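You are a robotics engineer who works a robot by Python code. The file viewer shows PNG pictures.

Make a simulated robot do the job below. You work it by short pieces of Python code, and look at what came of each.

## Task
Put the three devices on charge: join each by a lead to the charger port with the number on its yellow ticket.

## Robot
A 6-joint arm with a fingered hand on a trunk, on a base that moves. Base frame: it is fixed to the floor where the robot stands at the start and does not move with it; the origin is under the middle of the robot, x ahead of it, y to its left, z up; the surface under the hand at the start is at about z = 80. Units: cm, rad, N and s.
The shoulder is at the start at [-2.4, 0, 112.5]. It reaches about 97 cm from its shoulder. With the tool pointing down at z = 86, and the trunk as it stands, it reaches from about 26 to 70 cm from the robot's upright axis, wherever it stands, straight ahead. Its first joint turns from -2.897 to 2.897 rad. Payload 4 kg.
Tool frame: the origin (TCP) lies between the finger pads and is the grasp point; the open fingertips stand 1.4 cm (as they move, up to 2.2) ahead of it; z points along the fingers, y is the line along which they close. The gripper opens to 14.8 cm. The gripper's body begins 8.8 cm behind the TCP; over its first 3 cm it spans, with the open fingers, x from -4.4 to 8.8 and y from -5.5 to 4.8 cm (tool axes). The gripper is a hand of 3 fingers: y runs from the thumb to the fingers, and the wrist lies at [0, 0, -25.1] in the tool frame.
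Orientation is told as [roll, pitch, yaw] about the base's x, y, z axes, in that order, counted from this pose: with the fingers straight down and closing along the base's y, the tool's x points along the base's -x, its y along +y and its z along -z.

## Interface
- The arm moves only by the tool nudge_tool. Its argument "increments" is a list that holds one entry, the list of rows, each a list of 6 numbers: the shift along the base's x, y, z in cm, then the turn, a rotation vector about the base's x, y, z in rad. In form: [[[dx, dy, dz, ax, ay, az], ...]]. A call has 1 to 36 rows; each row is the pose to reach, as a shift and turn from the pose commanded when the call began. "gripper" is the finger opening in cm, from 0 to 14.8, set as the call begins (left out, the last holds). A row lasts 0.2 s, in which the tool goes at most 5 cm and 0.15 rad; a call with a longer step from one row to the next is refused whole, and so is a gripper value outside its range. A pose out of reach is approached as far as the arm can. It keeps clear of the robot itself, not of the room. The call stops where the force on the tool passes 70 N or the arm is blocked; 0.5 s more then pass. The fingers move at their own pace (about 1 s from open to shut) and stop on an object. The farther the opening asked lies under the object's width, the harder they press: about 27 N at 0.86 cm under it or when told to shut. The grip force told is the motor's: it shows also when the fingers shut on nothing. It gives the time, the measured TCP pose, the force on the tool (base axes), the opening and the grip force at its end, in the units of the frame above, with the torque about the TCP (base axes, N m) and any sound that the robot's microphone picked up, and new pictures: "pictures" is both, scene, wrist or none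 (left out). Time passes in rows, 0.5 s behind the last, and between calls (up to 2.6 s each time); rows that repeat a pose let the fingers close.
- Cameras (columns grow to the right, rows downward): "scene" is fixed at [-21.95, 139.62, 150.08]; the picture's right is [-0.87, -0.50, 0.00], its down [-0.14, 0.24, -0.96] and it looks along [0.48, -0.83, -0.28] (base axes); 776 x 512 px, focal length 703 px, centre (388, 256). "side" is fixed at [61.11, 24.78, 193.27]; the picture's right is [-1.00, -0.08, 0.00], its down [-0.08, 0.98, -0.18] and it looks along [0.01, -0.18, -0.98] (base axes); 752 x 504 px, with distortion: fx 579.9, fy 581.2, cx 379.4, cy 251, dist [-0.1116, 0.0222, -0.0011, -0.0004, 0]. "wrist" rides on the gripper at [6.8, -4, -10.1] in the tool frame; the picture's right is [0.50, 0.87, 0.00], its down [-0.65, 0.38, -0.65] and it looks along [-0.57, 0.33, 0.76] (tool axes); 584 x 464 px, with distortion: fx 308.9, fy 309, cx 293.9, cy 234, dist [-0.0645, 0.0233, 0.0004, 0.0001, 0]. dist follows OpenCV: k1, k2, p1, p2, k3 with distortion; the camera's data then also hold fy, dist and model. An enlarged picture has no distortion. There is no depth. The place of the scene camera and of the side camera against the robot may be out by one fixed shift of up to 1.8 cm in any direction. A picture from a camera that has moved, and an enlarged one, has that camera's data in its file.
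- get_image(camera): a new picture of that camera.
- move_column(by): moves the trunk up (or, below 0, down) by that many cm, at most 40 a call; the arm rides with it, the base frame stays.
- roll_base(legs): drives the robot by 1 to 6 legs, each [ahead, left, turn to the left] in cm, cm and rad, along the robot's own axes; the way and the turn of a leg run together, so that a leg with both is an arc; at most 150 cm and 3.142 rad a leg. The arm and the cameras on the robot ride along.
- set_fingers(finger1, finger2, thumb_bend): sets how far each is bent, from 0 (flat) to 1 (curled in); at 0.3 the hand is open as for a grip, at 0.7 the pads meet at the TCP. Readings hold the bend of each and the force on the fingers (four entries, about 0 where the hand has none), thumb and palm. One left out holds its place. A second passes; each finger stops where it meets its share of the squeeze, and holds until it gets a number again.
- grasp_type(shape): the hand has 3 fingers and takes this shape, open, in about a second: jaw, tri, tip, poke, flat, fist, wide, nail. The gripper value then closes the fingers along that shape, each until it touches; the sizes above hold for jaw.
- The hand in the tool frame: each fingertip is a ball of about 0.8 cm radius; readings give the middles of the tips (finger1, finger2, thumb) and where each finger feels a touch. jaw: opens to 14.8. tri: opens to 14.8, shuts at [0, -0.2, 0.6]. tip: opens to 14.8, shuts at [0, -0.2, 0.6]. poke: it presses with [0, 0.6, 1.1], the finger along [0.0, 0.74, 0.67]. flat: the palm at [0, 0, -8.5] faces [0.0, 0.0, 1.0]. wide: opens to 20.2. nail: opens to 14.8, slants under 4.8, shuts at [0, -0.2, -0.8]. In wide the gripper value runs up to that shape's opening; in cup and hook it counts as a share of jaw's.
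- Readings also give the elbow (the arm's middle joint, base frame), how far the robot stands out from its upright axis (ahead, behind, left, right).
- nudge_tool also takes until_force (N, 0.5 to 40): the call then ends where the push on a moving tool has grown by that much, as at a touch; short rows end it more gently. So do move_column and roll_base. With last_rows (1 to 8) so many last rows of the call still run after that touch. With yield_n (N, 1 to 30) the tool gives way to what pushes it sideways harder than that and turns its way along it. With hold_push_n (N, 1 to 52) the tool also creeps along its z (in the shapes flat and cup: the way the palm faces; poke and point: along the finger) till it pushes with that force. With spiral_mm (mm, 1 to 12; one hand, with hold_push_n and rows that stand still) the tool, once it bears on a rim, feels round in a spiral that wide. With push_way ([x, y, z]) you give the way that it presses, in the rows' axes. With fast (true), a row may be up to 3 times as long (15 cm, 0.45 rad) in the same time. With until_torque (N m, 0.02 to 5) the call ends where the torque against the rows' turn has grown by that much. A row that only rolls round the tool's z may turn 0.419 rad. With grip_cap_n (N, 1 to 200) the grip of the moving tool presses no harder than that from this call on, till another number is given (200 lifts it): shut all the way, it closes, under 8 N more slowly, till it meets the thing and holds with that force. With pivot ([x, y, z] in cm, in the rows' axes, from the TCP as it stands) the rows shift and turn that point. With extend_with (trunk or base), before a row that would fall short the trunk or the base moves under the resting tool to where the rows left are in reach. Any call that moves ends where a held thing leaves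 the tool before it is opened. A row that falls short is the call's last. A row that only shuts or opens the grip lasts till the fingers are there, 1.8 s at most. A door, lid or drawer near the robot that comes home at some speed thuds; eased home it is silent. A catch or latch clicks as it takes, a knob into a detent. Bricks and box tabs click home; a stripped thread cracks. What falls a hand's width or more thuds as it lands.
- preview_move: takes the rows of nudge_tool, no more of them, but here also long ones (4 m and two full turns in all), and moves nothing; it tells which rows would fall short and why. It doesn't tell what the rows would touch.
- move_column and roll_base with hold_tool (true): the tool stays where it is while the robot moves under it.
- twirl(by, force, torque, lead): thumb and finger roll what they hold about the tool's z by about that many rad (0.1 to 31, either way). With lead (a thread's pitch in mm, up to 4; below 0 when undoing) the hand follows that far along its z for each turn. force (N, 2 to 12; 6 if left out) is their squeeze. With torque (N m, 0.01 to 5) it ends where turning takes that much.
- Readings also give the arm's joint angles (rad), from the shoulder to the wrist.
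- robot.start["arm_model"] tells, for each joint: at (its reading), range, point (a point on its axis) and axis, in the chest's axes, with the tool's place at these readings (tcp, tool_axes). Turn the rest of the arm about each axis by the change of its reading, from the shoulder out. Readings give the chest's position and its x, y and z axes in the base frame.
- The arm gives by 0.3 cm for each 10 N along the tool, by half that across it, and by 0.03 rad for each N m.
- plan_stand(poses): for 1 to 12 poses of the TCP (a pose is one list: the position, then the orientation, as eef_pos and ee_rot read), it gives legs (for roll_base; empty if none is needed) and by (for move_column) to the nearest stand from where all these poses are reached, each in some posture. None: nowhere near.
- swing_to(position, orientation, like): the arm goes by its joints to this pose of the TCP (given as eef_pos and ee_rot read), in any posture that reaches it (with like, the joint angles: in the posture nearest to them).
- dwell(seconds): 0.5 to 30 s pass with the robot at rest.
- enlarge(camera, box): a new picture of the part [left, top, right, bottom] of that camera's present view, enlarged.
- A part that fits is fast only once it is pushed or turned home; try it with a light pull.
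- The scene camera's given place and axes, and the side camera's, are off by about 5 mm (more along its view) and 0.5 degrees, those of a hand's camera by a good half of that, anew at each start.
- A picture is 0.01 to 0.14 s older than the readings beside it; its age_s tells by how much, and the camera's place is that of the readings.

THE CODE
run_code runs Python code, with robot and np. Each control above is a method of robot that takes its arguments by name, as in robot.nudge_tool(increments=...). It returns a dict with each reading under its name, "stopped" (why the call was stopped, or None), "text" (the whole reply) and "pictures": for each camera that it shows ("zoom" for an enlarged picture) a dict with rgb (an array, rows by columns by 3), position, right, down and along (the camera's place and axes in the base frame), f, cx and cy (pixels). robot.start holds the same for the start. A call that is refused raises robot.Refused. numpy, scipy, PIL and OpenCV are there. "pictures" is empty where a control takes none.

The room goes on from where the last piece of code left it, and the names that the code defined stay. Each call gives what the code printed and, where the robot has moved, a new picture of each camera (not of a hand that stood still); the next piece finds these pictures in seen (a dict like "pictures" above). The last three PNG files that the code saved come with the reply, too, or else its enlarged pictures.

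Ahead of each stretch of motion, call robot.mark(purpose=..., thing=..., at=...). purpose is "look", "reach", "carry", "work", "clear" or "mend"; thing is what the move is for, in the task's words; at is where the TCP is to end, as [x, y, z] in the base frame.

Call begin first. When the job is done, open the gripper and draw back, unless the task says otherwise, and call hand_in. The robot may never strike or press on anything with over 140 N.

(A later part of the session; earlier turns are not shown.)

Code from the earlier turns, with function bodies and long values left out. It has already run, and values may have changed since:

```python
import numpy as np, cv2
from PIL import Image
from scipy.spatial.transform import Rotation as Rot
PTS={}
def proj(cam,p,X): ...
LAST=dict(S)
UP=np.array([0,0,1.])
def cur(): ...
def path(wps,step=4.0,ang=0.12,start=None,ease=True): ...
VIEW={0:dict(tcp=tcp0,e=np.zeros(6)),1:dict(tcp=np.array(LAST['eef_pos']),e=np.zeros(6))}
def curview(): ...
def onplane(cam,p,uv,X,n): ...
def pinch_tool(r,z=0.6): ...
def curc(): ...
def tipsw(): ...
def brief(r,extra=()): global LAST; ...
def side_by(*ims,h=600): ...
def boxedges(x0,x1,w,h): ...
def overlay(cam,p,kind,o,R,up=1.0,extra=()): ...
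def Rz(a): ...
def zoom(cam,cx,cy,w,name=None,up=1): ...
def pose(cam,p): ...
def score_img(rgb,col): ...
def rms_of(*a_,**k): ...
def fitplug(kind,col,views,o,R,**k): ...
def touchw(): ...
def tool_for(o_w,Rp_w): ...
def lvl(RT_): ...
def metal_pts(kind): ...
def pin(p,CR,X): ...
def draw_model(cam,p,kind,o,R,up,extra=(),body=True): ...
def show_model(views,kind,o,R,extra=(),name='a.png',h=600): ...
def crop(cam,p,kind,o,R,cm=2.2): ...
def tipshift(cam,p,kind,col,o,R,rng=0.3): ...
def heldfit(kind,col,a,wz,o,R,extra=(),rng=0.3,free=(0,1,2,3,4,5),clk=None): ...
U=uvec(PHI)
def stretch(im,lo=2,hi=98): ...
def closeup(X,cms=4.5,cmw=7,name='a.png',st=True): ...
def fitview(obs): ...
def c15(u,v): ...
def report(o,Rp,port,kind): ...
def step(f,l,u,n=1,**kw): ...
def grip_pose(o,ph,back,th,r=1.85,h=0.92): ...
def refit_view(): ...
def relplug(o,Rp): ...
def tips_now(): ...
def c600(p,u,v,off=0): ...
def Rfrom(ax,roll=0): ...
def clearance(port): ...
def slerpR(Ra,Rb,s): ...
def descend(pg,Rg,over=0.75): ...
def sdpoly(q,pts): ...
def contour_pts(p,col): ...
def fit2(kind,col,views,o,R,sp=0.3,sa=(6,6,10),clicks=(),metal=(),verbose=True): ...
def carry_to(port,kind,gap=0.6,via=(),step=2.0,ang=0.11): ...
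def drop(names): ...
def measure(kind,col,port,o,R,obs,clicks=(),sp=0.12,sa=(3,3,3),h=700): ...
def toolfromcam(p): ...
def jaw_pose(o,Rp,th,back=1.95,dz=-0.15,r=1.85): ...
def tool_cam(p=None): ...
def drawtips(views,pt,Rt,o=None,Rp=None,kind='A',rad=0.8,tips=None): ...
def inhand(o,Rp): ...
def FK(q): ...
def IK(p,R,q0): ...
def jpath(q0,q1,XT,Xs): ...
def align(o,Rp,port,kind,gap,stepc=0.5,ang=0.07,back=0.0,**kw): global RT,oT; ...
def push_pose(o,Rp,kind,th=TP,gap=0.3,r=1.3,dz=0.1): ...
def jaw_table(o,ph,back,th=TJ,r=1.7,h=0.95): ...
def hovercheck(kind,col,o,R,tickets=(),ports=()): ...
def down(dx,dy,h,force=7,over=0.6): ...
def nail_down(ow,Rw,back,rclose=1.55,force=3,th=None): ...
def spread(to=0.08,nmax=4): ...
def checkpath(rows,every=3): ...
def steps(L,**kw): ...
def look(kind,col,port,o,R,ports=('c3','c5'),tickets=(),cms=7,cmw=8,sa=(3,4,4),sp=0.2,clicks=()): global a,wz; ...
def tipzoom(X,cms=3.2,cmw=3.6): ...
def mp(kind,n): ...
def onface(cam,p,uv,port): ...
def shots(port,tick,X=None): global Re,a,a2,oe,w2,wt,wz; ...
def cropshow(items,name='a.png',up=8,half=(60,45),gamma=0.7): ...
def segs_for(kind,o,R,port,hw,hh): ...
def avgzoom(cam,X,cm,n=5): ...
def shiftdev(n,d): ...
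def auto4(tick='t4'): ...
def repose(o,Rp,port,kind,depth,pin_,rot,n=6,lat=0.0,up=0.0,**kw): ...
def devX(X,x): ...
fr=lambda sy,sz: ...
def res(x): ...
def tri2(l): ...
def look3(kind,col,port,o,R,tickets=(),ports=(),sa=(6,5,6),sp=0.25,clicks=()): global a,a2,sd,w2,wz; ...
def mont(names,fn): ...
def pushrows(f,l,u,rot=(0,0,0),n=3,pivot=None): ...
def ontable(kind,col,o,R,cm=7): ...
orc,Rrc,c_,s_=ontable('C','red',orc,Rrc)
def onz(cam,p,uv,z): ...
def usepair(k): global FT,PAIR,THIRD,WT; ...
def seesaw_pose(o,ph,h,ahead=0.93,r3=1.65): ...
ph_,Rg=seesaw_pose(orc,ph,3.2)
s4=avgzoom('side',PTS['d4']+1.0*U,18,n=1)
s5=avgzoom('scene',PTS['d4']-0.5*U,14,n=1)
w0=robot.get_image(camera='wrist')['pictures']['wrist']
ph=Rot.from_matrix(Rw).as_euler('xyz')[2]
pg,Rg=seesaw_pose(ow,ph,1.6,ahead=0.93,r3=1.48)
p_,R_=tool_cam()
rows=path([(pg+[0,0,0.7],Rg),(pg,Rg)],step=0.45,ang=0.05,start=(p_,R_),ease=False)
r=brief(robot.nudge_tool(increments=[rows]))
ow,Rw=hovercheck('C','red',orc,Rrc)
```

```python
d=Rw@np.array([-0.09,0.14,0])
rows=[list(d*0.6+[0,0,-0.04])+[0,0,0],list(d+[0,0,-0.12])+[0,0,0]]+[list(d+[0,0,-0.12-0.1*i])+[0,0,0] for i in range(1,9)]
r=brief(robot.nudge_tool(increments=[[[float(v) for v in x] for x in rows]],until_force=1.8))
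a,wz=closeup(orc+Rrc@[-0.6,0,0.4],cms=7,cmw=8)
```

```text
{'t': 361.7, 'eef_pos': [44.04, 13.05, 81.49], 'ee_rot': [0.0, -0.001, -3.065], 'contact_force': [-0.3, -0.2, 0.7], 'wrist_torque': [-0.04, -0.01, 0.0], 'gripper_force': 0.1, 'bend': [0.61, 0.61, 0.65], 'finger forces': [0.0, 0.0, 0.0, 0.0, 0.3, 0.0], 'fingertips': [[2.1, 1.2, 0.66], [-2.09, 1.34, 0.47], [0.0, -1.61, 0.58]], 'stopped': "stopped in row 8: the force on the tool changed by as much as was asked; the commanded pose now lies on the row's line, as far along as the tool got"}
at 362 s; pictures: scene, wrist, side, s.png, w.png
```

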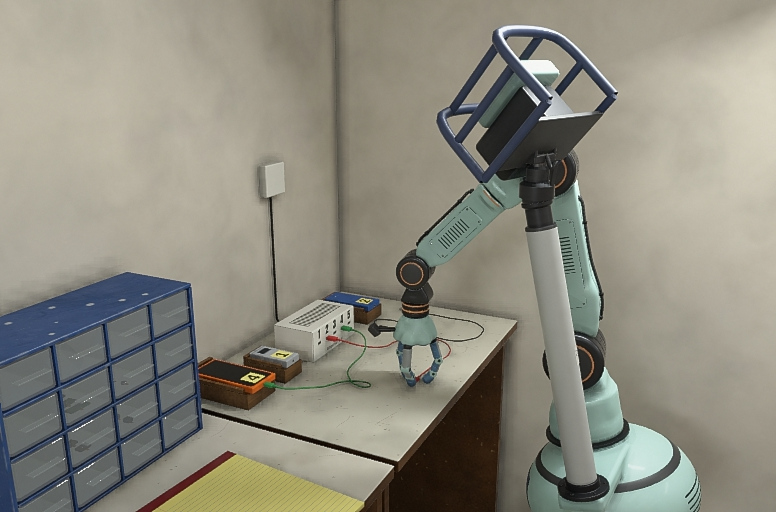

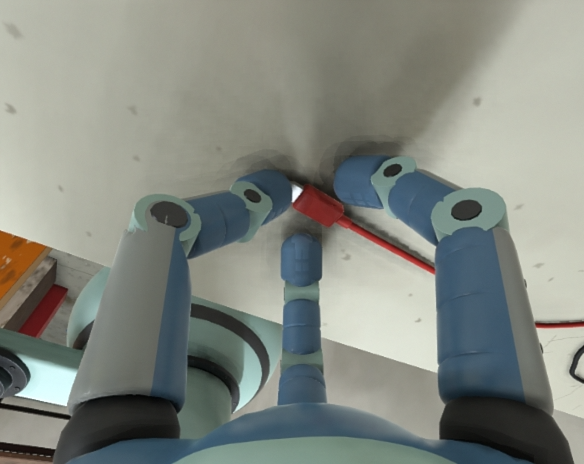

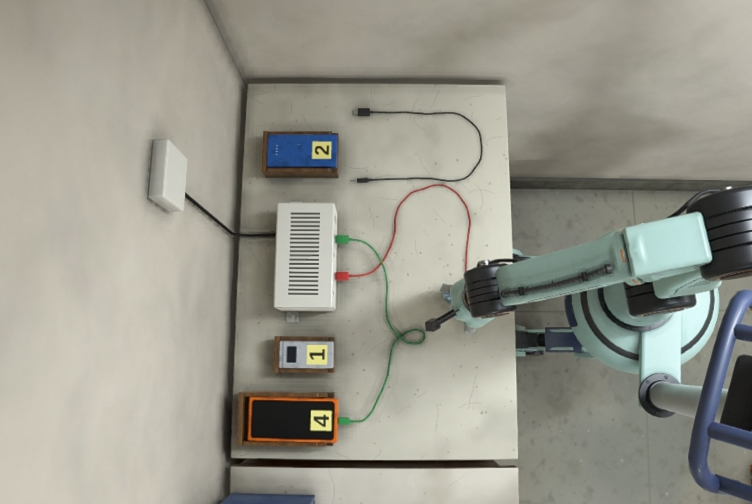

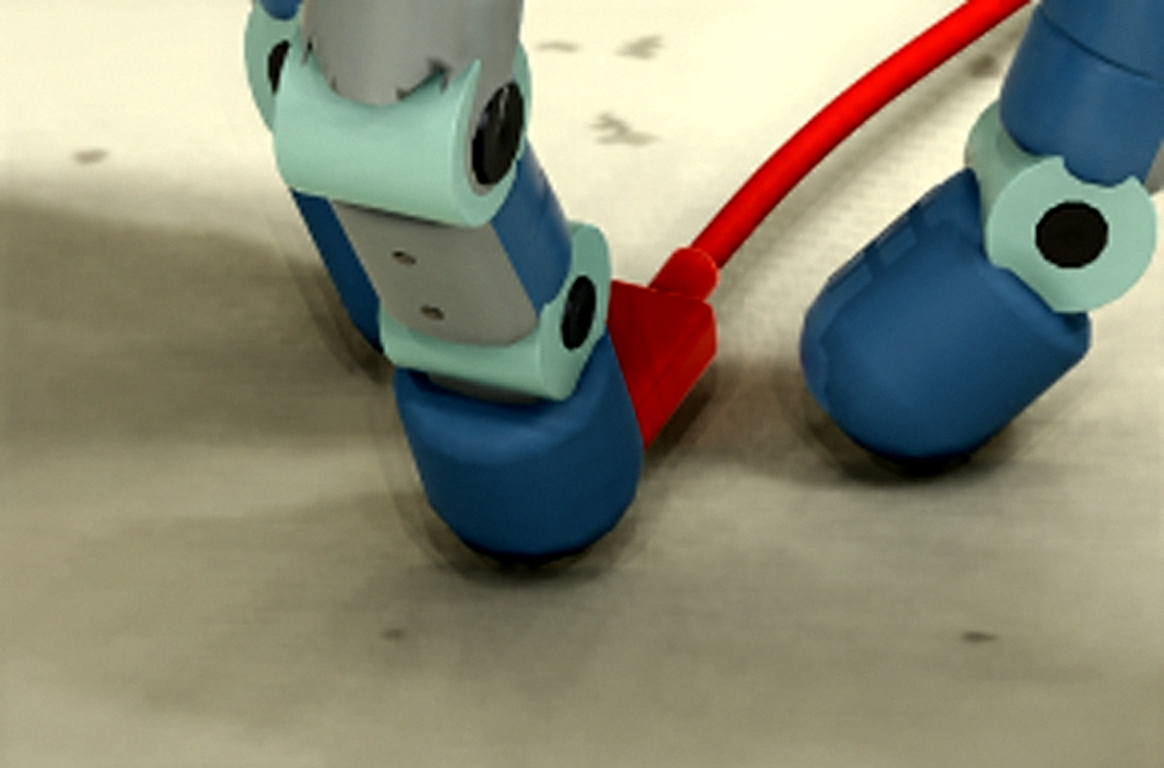

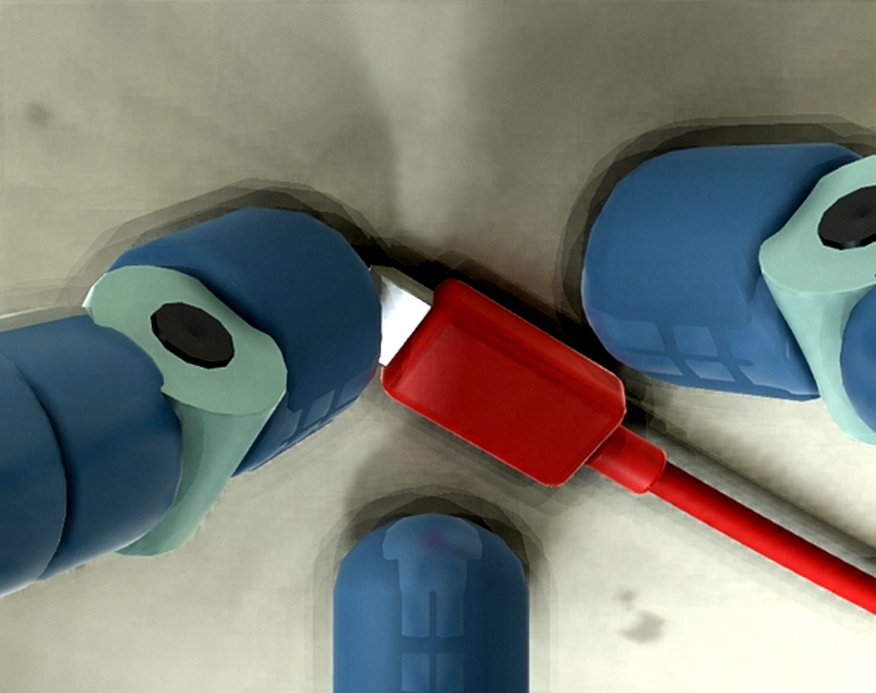

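```python
o0=orc+Rrc@[-0.35,0,0.0]; R0=Rrc@Rot.from_euler('y',9,degrees=True).as_matrix()
os1,Rs1=fit2('C','red',[('scene',a),('wrist',wz)],o0,R0,sp=np.array([0.3,0.3,0.05]),sa=(1,8,4))
print((os1-orc)@Rrc); inhand(os1,Rs1)
osw,Rsw=fit2('C','red',[('wrist',wz)],os1,Rs1,sp=np.array([0.3,0.3,0.02]),sa=(1,4,3)); inhand(osw,Rsw)
show_model([('scene',a),('wrist',wz)],'C',os1,Rs1,h=600)
```

```text
plug o [44.239 13.631 80.449] rpy [ 0.3  9.3 94.9] sd [0.03 0.01 0.02] [1.  1.3 0.8] n,rms [(45, 0.026), (70, 0.015)] clk []
[-0.192  0.091  0.082]
tips [[-1.84, -1.94, 0.15], [-1.97, 2.25, 0.3], [0.94, 0.13, 0.68]]
hand rel [-0.2 -9.3 -0.5]
plug o [44.221 13.593 80.451] rpy [ 0.4  9.5 95. ] sd [0.03 0.02 0.02] [1.  3.1 1.9] n,rms [(70, 0.011)] clk []
tips [[-1.8, -1.96, 0.15], [-1.93, 2.23, 0.3], [0.98, 0.11, 0.69]]
hand rel [-0.2 -9.5 -0.5]
at 362 s; pictures: a.png
```

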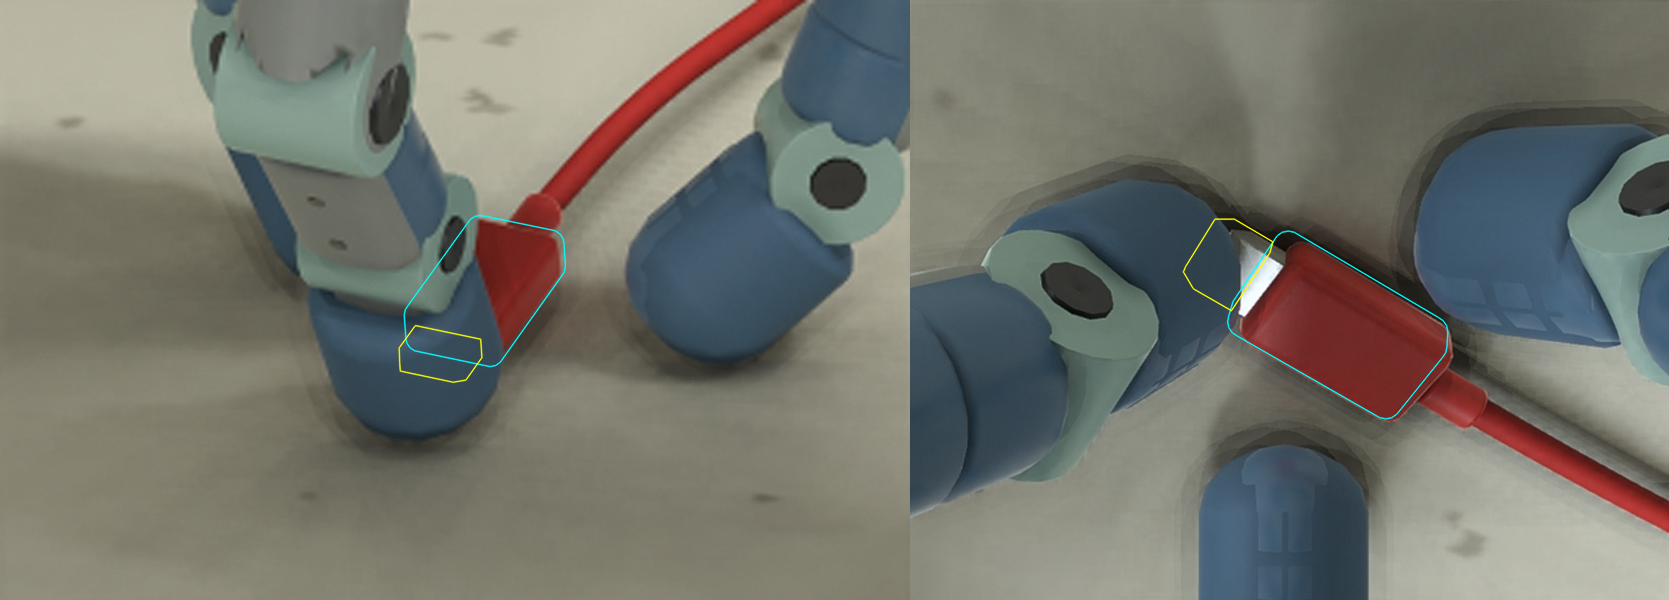

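```python
d=Rw@np.array([-0.33,-0.08,0])
rows=[[0,0,0.4,0,0,0],list(d*0.3+[0,0,0.75])+[0,0,0],list(d+[0,0,0.85])+[0,0,0],list(d+[0,0,0.72])+[0,0,0]]
r=brief(robot.nudge_tool(increments=[[[float(v) for v in x] for x in rows]]))
a,wz=closeup(orc+Rrc@[-0.6,0,0.4],cms=7,cmw=8)
c_=avgzoom('scene',orc+Rrc@[-1,0,0],7,n=2)
o2,R2=fit2('C','red',[('scene',c_)],orc+Rrc@[-0.2,0,0],Rrc,sp=np.array([0.3,0.2,0.005]),sa=(0.3,0.3,2)); print((o2-orc)@Rrc)
ow,Rw=hovercheck('C','red',o2,Rrc)
show_model([('scene',a),('wrist',wz)],'C',ow,Rw,h=600)
```

```text
{'t': 363.5, 'eef_pos': [44.29, 12.73, 82.35], 'ee_rot': [0.0, 0.001, -3.065], 'contact_force': [-0.3, 0.1, -0.4], 'wrist_torque': [-0.05, 0.01, 0.0], 'gripper_force': 0.1, 'bend': [0.61, 0.61, 0.66], 'finger forces': [0.1, 0.0, 0.1, 0.1, 0.1, 0.0], 'fingertips': [[2.1, 1.2, 0.66], [-2.08, 1.18, 0.61], [-0.05, -1.48, 0.63]]}
plug o [44.316 13.291 80.369] rpy [-0.  -0.  91.8] sd [0.04 0.02 0.  ] [0.3 0.3 1. ] n,rms [(50, 0.007)] clk []
[-0.537  0.041  0.001]
plug o [44.158 13.55  80.369] rpy [-0.   0.  92.1] sd [0.03 0.01 0.01] [0.3 0.3 0.9] n,rms [(63, 0.006)] clk []
wrist-fixed diff [ 0.27   0.137 -0.   ]
tips [[-1.89, -2.26, 1.17], [-2.04, 1.92, 1.22], [0.7, -0.0, 1.21]]
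hand rel [-0.  -0.1  2.3]
at 364 s; pictures: scene, wrist, side, s.png, w.png, a.png
```

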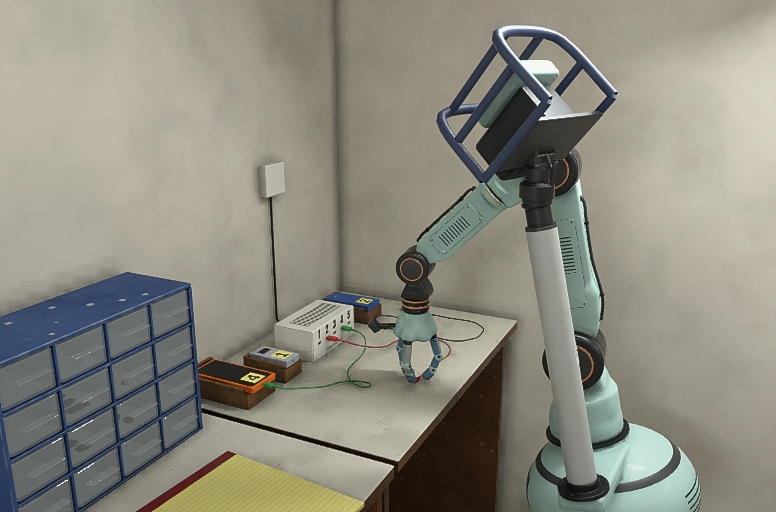

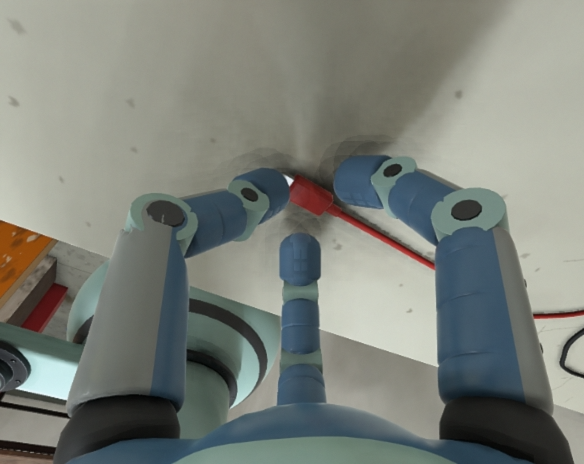

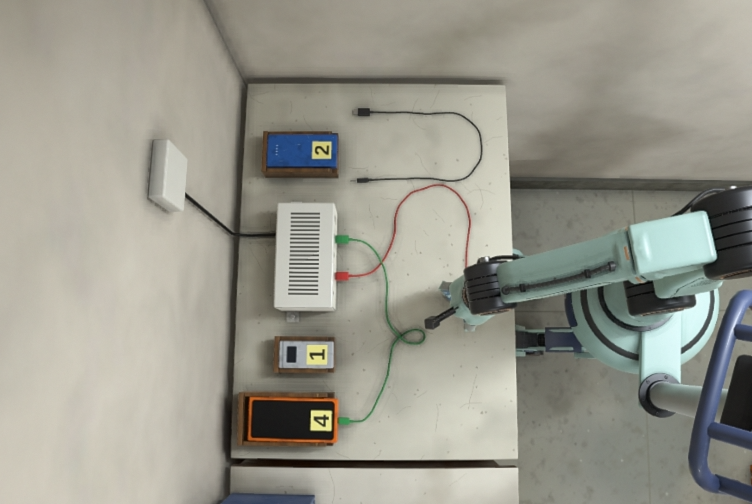

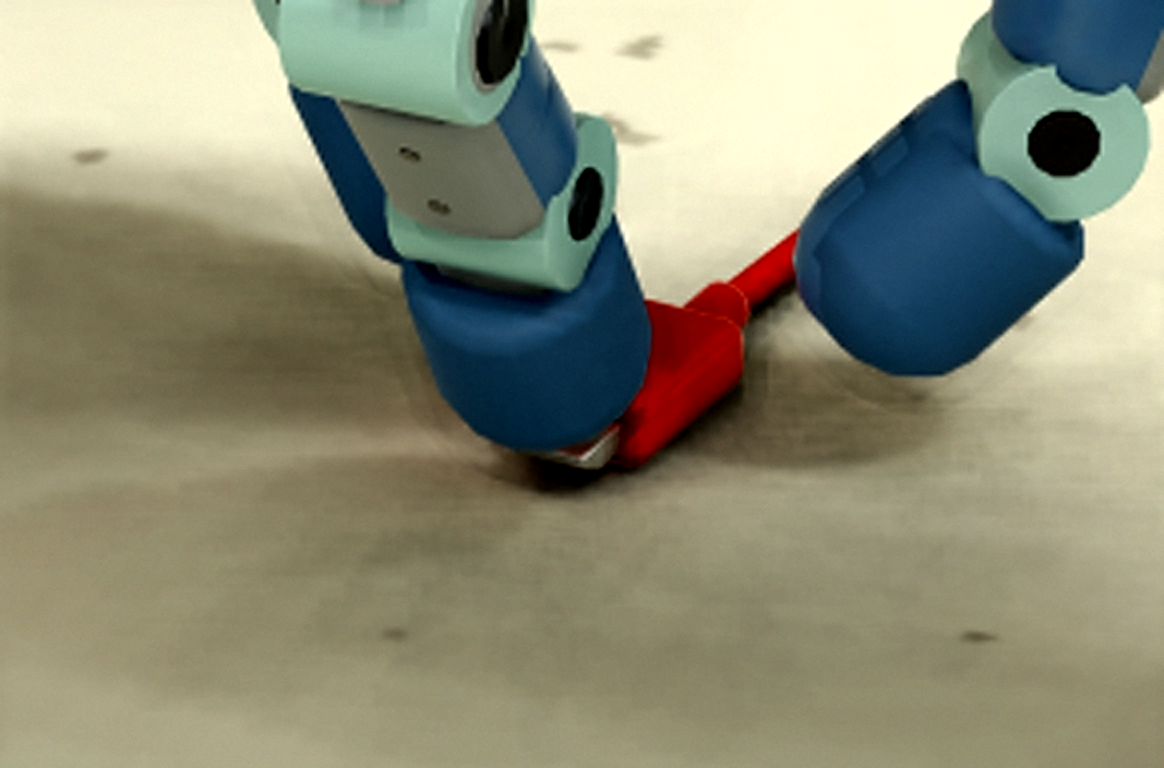

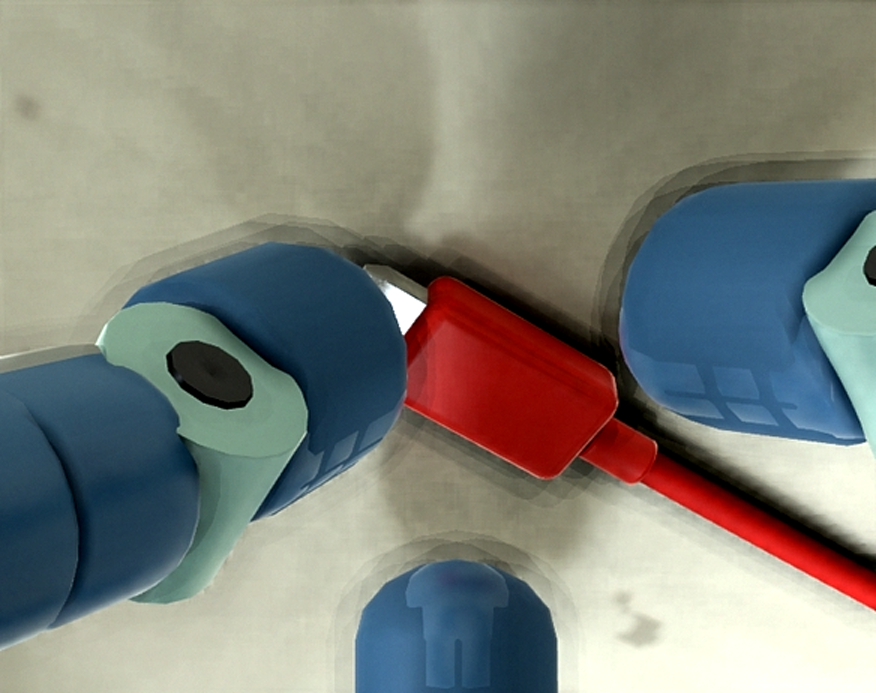

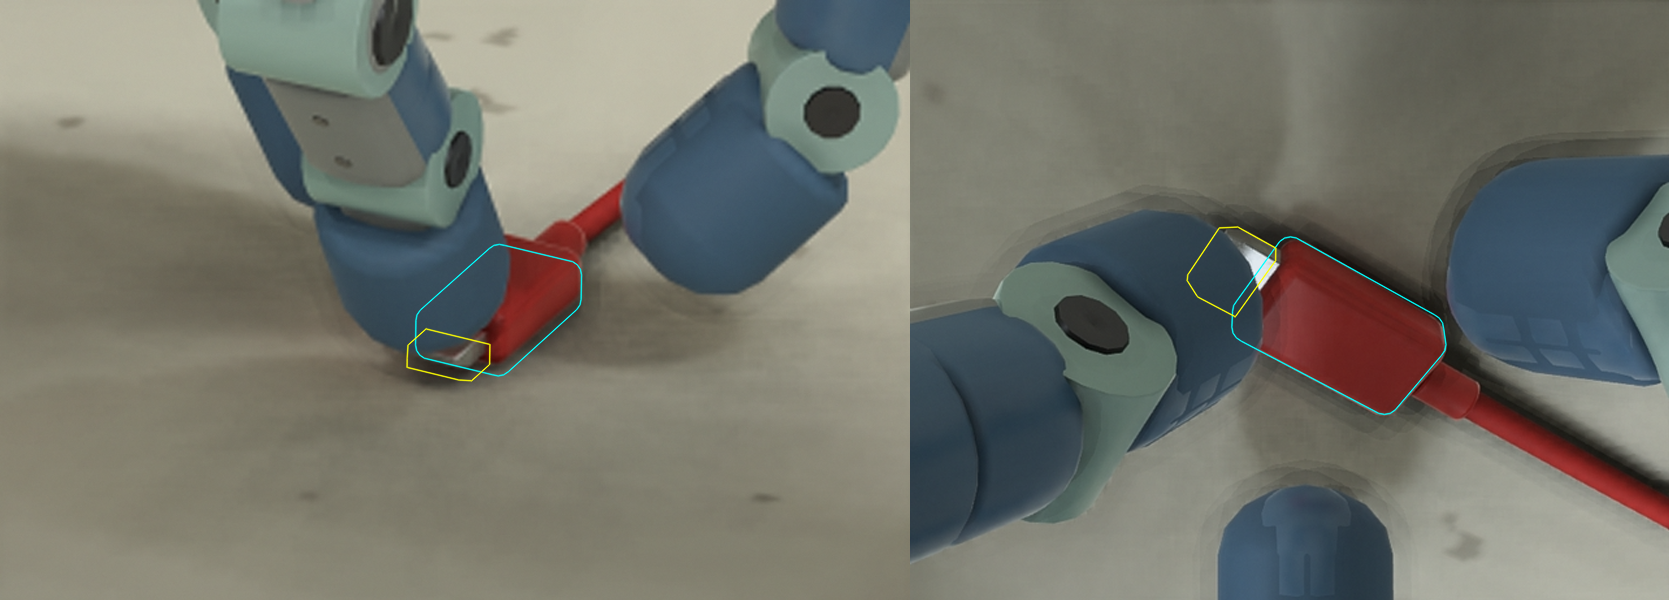

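```python
def circ(cam,p,X,r,im,col,sc=1.5,CR=None):
    C,R=pose(cam,p); q=proj(cam,p,np.array(X))[0]; d=(np.array(X)-C)@R[:,2]
    cv2.circle(im,tuple(np.round(((q+0.5)*sc-0.5)*16).astype(int)),int(r*p['f']/d*sc*16),col,1,cv2.LINE_AA,4)
    cv2.circle(im,tuple(np.round(((q+0.5)*sc-0.5)*16).astype(int)),32,col,-1,cv2.LINE_AA,4)
def viewshift(e):
    k=curview(); VIEW[k]['e']=np.r_[e,0,0,0]
tips=np.array(LAST['fingertips'])
viewshift([0,0,-0.17])
ow,Rw=fit2('C','red',[('wrist',wz)],o2,R2,sp=np.array([0.3,0.3,0.005]),sa=(0.3,0.3,2))
viewshift(np.r_[(o2-ow)[:2],-0.17]); inhand(o2,R2)
pt,Rt_=tool_cam()
ims=[]
for cam,p in (('scene',a),('wrist',wz)):
    im=cv2.resize(stretch(p['rgb']),None,fx=1.5,fy=1.5,interpolation=cv2.INTER_CUBIC).copy()
    for t in tips: circ(cam,p,pt+Rt_@t,0.8,im,(255,255,0))
    ims.append(im)
Image.fromarray(ims[0]).save('s.png'); Image.fromarray(ims[1]).save('w.png')
show_model([('scene',a),('wrist',wz)],'C',o2,R2,h=600)
```

```text
plug o [44.249 13.63  80.369] rpy [-0. -0. 92.] sd [0.03 0.01 0.  ] [0.3 0.3 0.9] n,rms [(63, 0.007)] clk []
tips [[-1.95, -2.17, 1.01], [-2.12, 2.0, 1.05], [0.63, 0.1, 1.03]]
hand rel [-0.   0.   2.6]
at 364 s; pictures: s.png, w.png, a.png
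```

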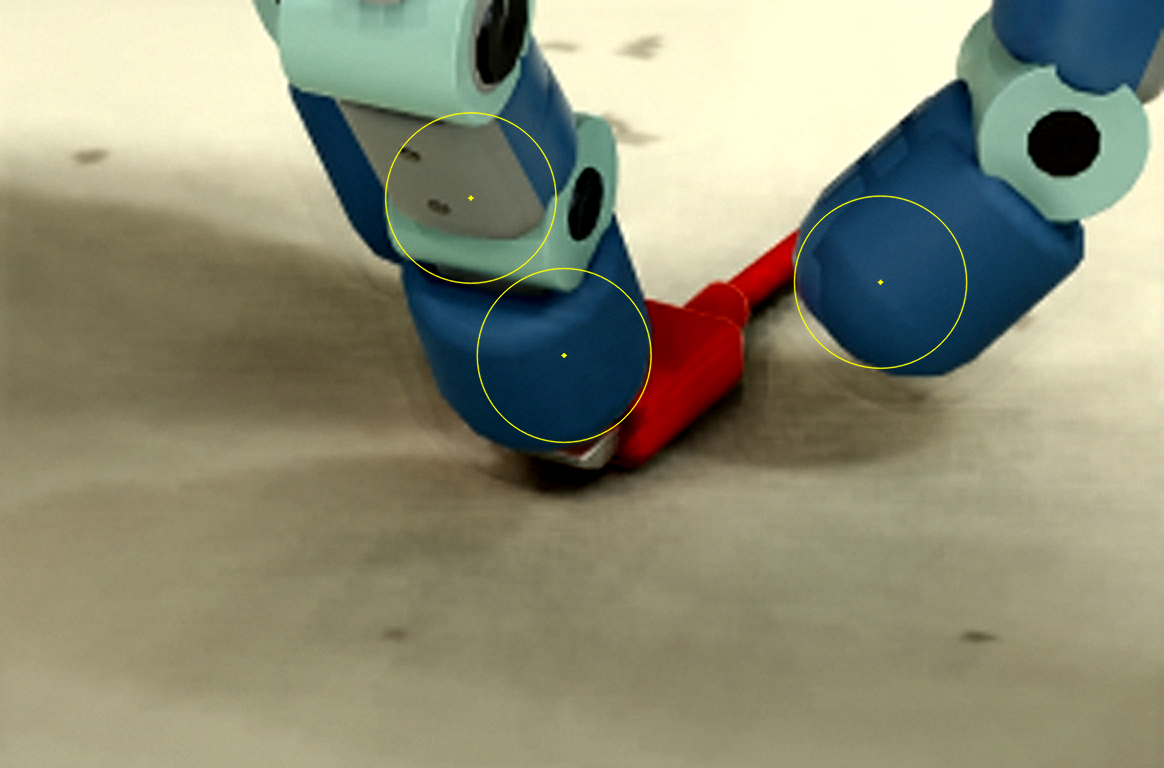

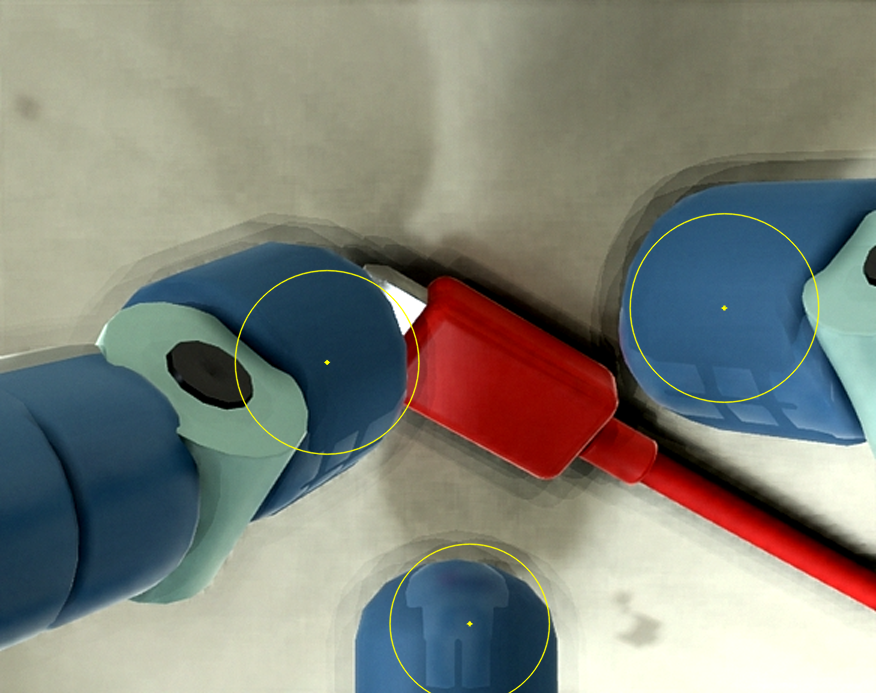

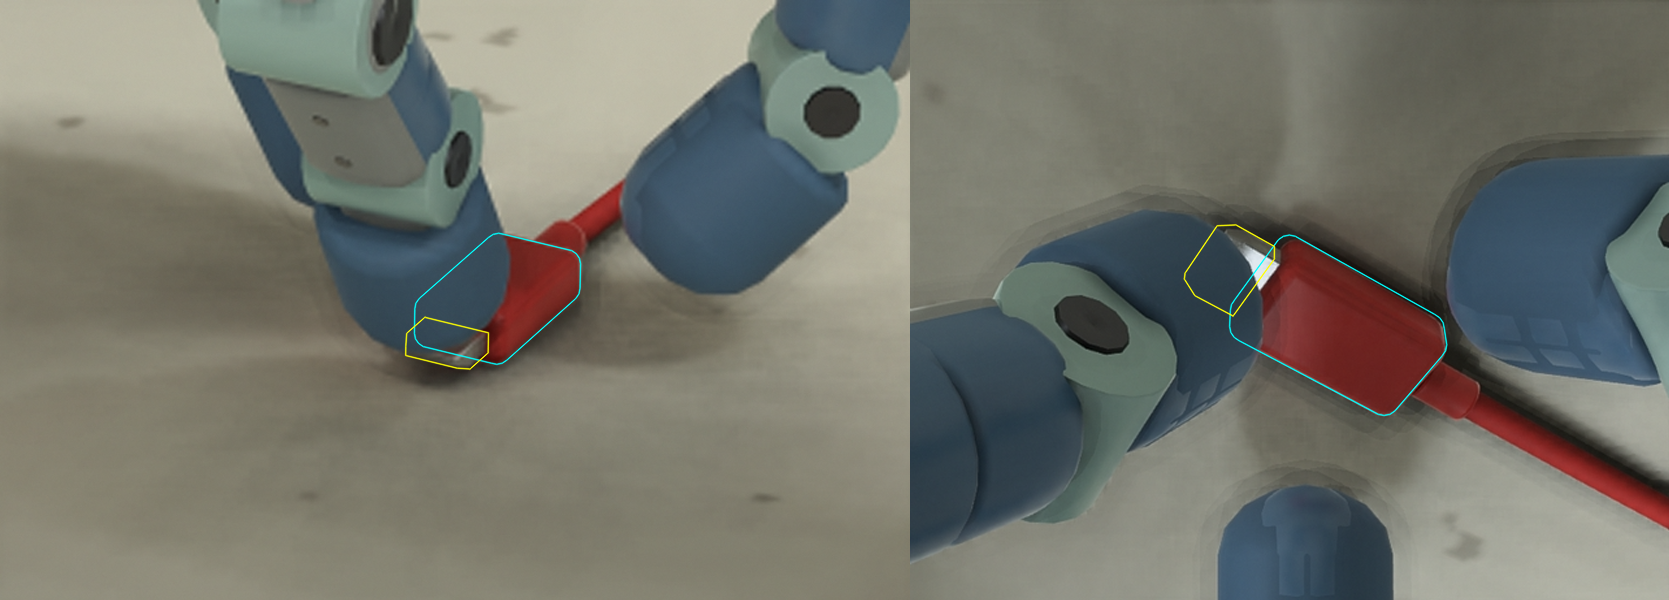

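```python
d=R2@np.array([-0.36,0.0,0])
rv=[0,0,-0.03]
rows=[list(d*0.6+[0,0,-0.03])+list(np.array(rv)*0.6),list(d+[0,0,-0.08])+rv]+[list(d+[0,0,-0.08-0.1*i])+rv for i in range(1,10)]
r=brief(robot.nudge_tool(increments=[[[float(v) for v in x] for x in rows]],until_force=2.5))
a,wz=closeup(orc+Rrc@[-1.1,0,0.4],cms=7,cmw=8)
```

```text
{'t': 365.7, 'eef_pos': [44.22, 12.29, 81.87], 'ee_rot': [-0.002, -0.001, -3.087], 'contact_force': [0.4, 0.9, 2.6], 'wrist_torque': [0.04, 0.03, -0.01], 'gripper_force': 1.2, 'bend': [0.61, 0.61, 0.67], 'finger forces': [0.0, 0.1, 0.0, 0.1, 2.1, 0.0], 'fingertips': [[2.1, 1.2, 0.66], [-2.08, 1.18, 0.61], [-0.05, -1.48, 0.63]], 'touch': [None, None, [-0.03, -1.28, 1.32]], 'stopped': "stopped in row 9: the force on the tool changed by as much as was asked; the commanded pose now lies on the row's line, as far along as the tool got"}
at 366 s; pictures: scene, wrist, side, s.png, w.png
```

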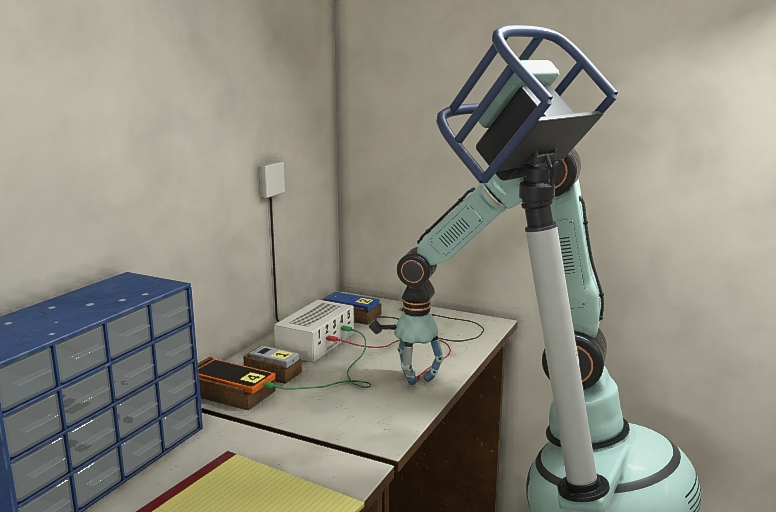

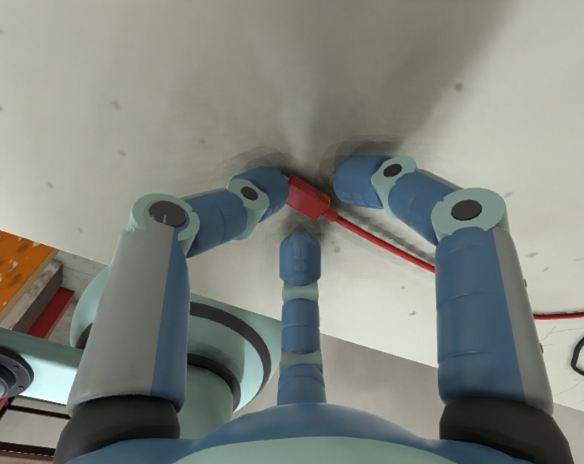

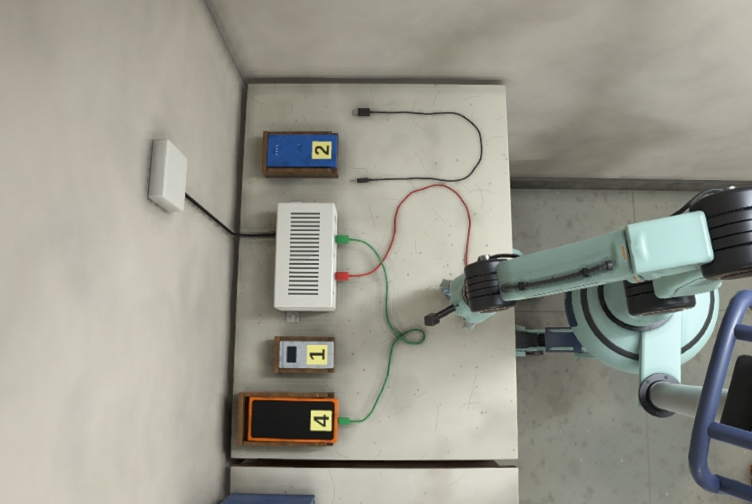

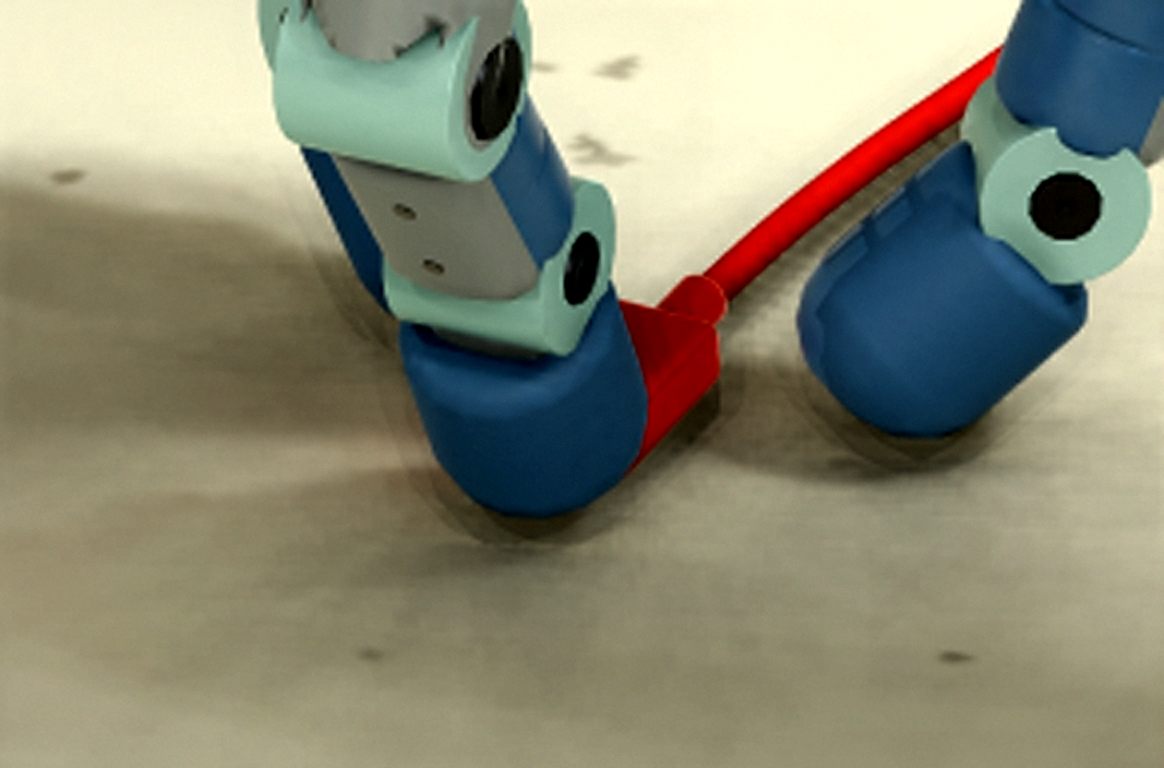

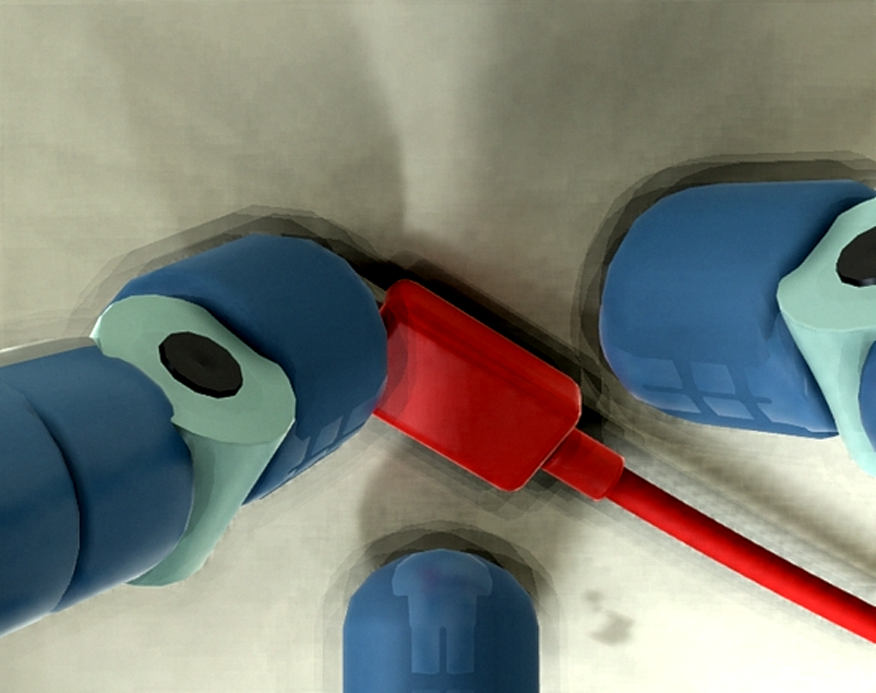

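```python
p_,R_=cur(); piv=p_+R_@np.array([-0.03,-1.28,1.35]); fw=R2[:,0]; lf=R2[:,1]
rows=[]
for i in range(1,5):
    s_=i/4; rv=-np.radians(5)*lf*s_
    p=piv+(0.25*fw-0.05*UP)*s_+Rot.from_rotvec(rv).apply(p_-piv); rows.append([float(v) for v in np.r_[p-p_,rv]])
robot.mark(purpose='reach',thing='red lead, free plug, tipped up for the pinch',at=[float(v) for v in p_+np.array(rows[-1][:3])])
r=brief(robot.nudge_tool(increments=[rows]))
a,wz=closeup(orc+Rrc@[-1.1,0,0.4],cms=7,cmw=8)
```

```text
{'t': 367.0, 'eef_pos': [44.25, 12.55, 81.69], 'ee_rot': [-0.091, 0.001, -3.086], 'contact_force': [-0.5, -0.2, -0.7], 'wrist_torque': [-0.02, 0.0, 0.01], 'gripper_force': 0.2, 'bend': [0.61, 0.61, 0.66], 'finger forces': [0.0, 0.0, 0.1, 0.0, 0.0, 0.0], 'fingertips': [[2.1, 1.2, 0.66], [-2.08, 1.18, 0.61], [0.02, -1.56, 0.61]]}
at 367 s; pictures: scene, wrist, side, s.png, w.png
```

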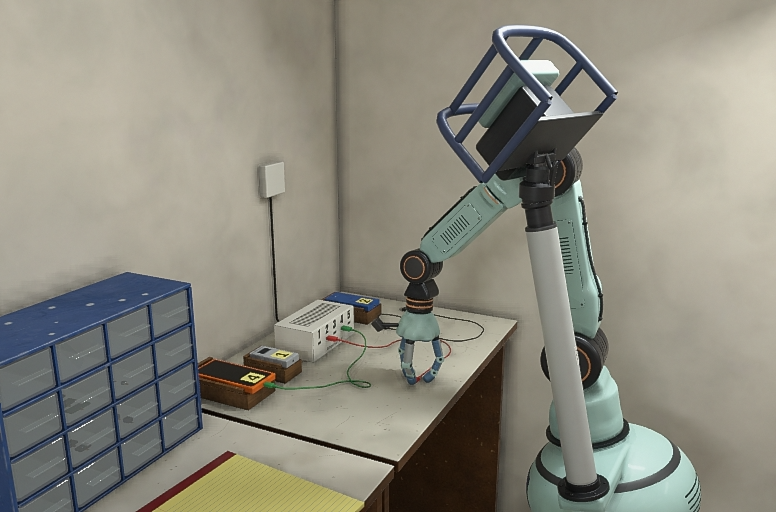

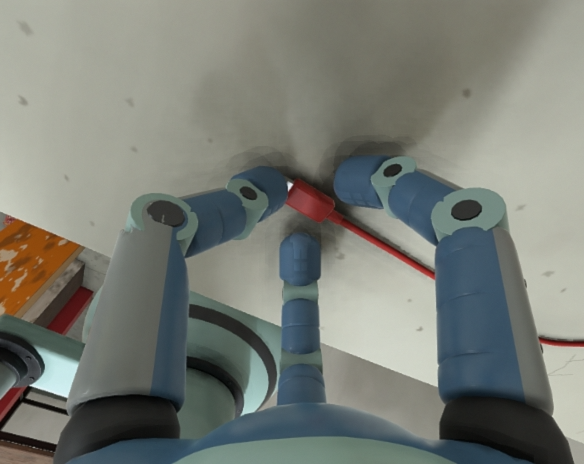

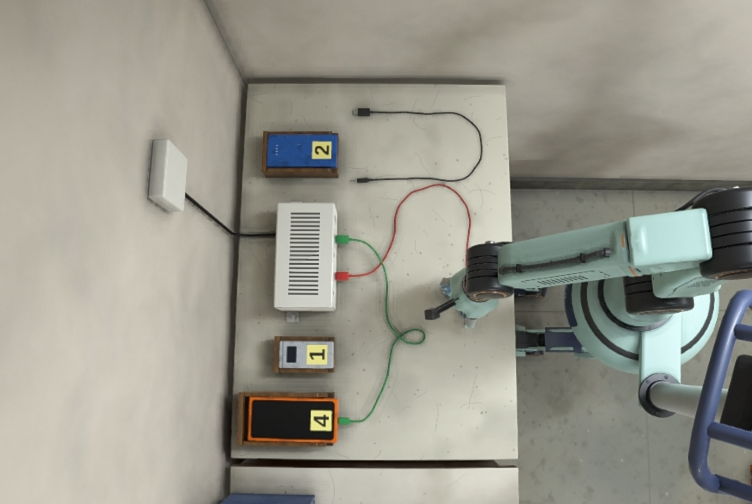

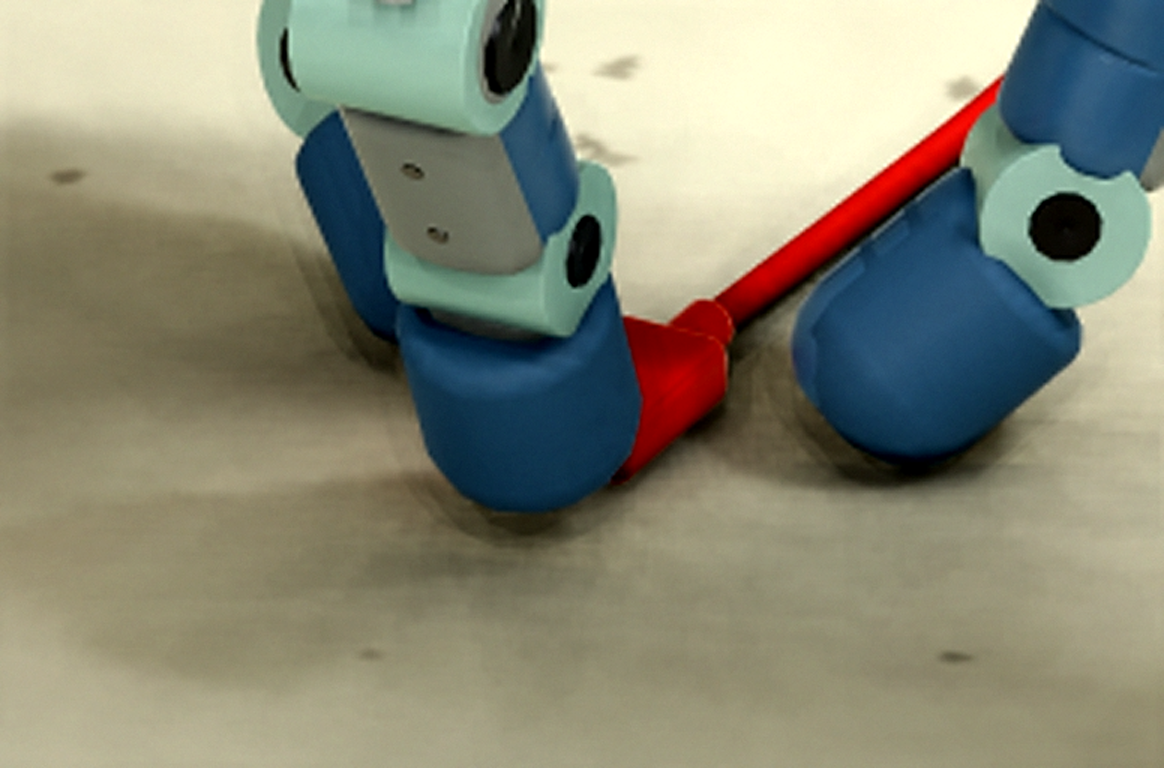

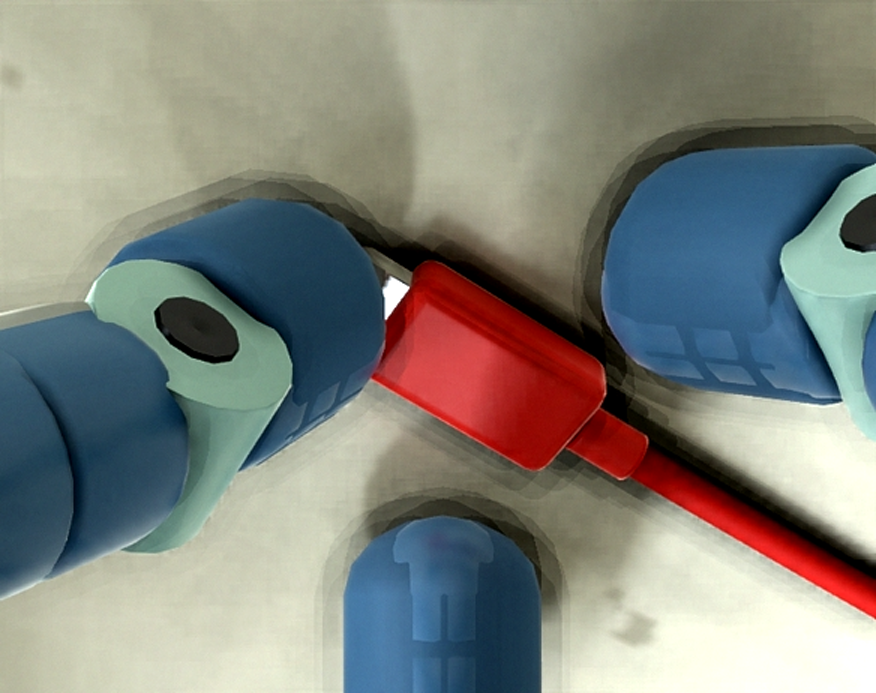

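```python
p_,R_=cur(); piv=p_+R_@np.array([0,1.2,0.62])
rows=[]
for i in range(1,6):
    s_=i/5; rv=np.radians(5.2)*lf*s_
    p=piv+(-0.13*UP-0.02*fw)*s_+Rot.from_rotvec(rv).apply(p_-piv); rows.append([float(v) for v in np.r_[p-p_,rv]])
r=brief(robot.nudge_tool(increments=[rows],until_force=2.0))
a,wz=closeup(orc+Rrc@[-1.1,0,0.4],cms=7,cmw=8)
```

```text
{'t': 368.7, 'eef_pos': [44.27, 12.47, 81.52], 'ee_rot': [-0.018, -0.01, -3.088], 'contact_force': [0.3, 0.5, 0.3], 'wrist_torque': [0.0, 0.01, -0.01], 'gripper_force': 0.5, 'bend': [0.61, 0.61, 0.66], 'finger forces': [0.2, 0.0, 0.0, 0.0, 0.2, 0.0], 'fingertips': [[2.1, 1.2, 0.66], [-2.16, 1.31, 0.6], [-0.01, -1.47, 0.47]], 'stopped': "stopped in row 5: the force on the tool changed by as much as was asked; the commanded pose now lies on the row's line, as far along as the tool got"}
at 369 s; pictures: scene, wrist, side, s.png, w.png
```

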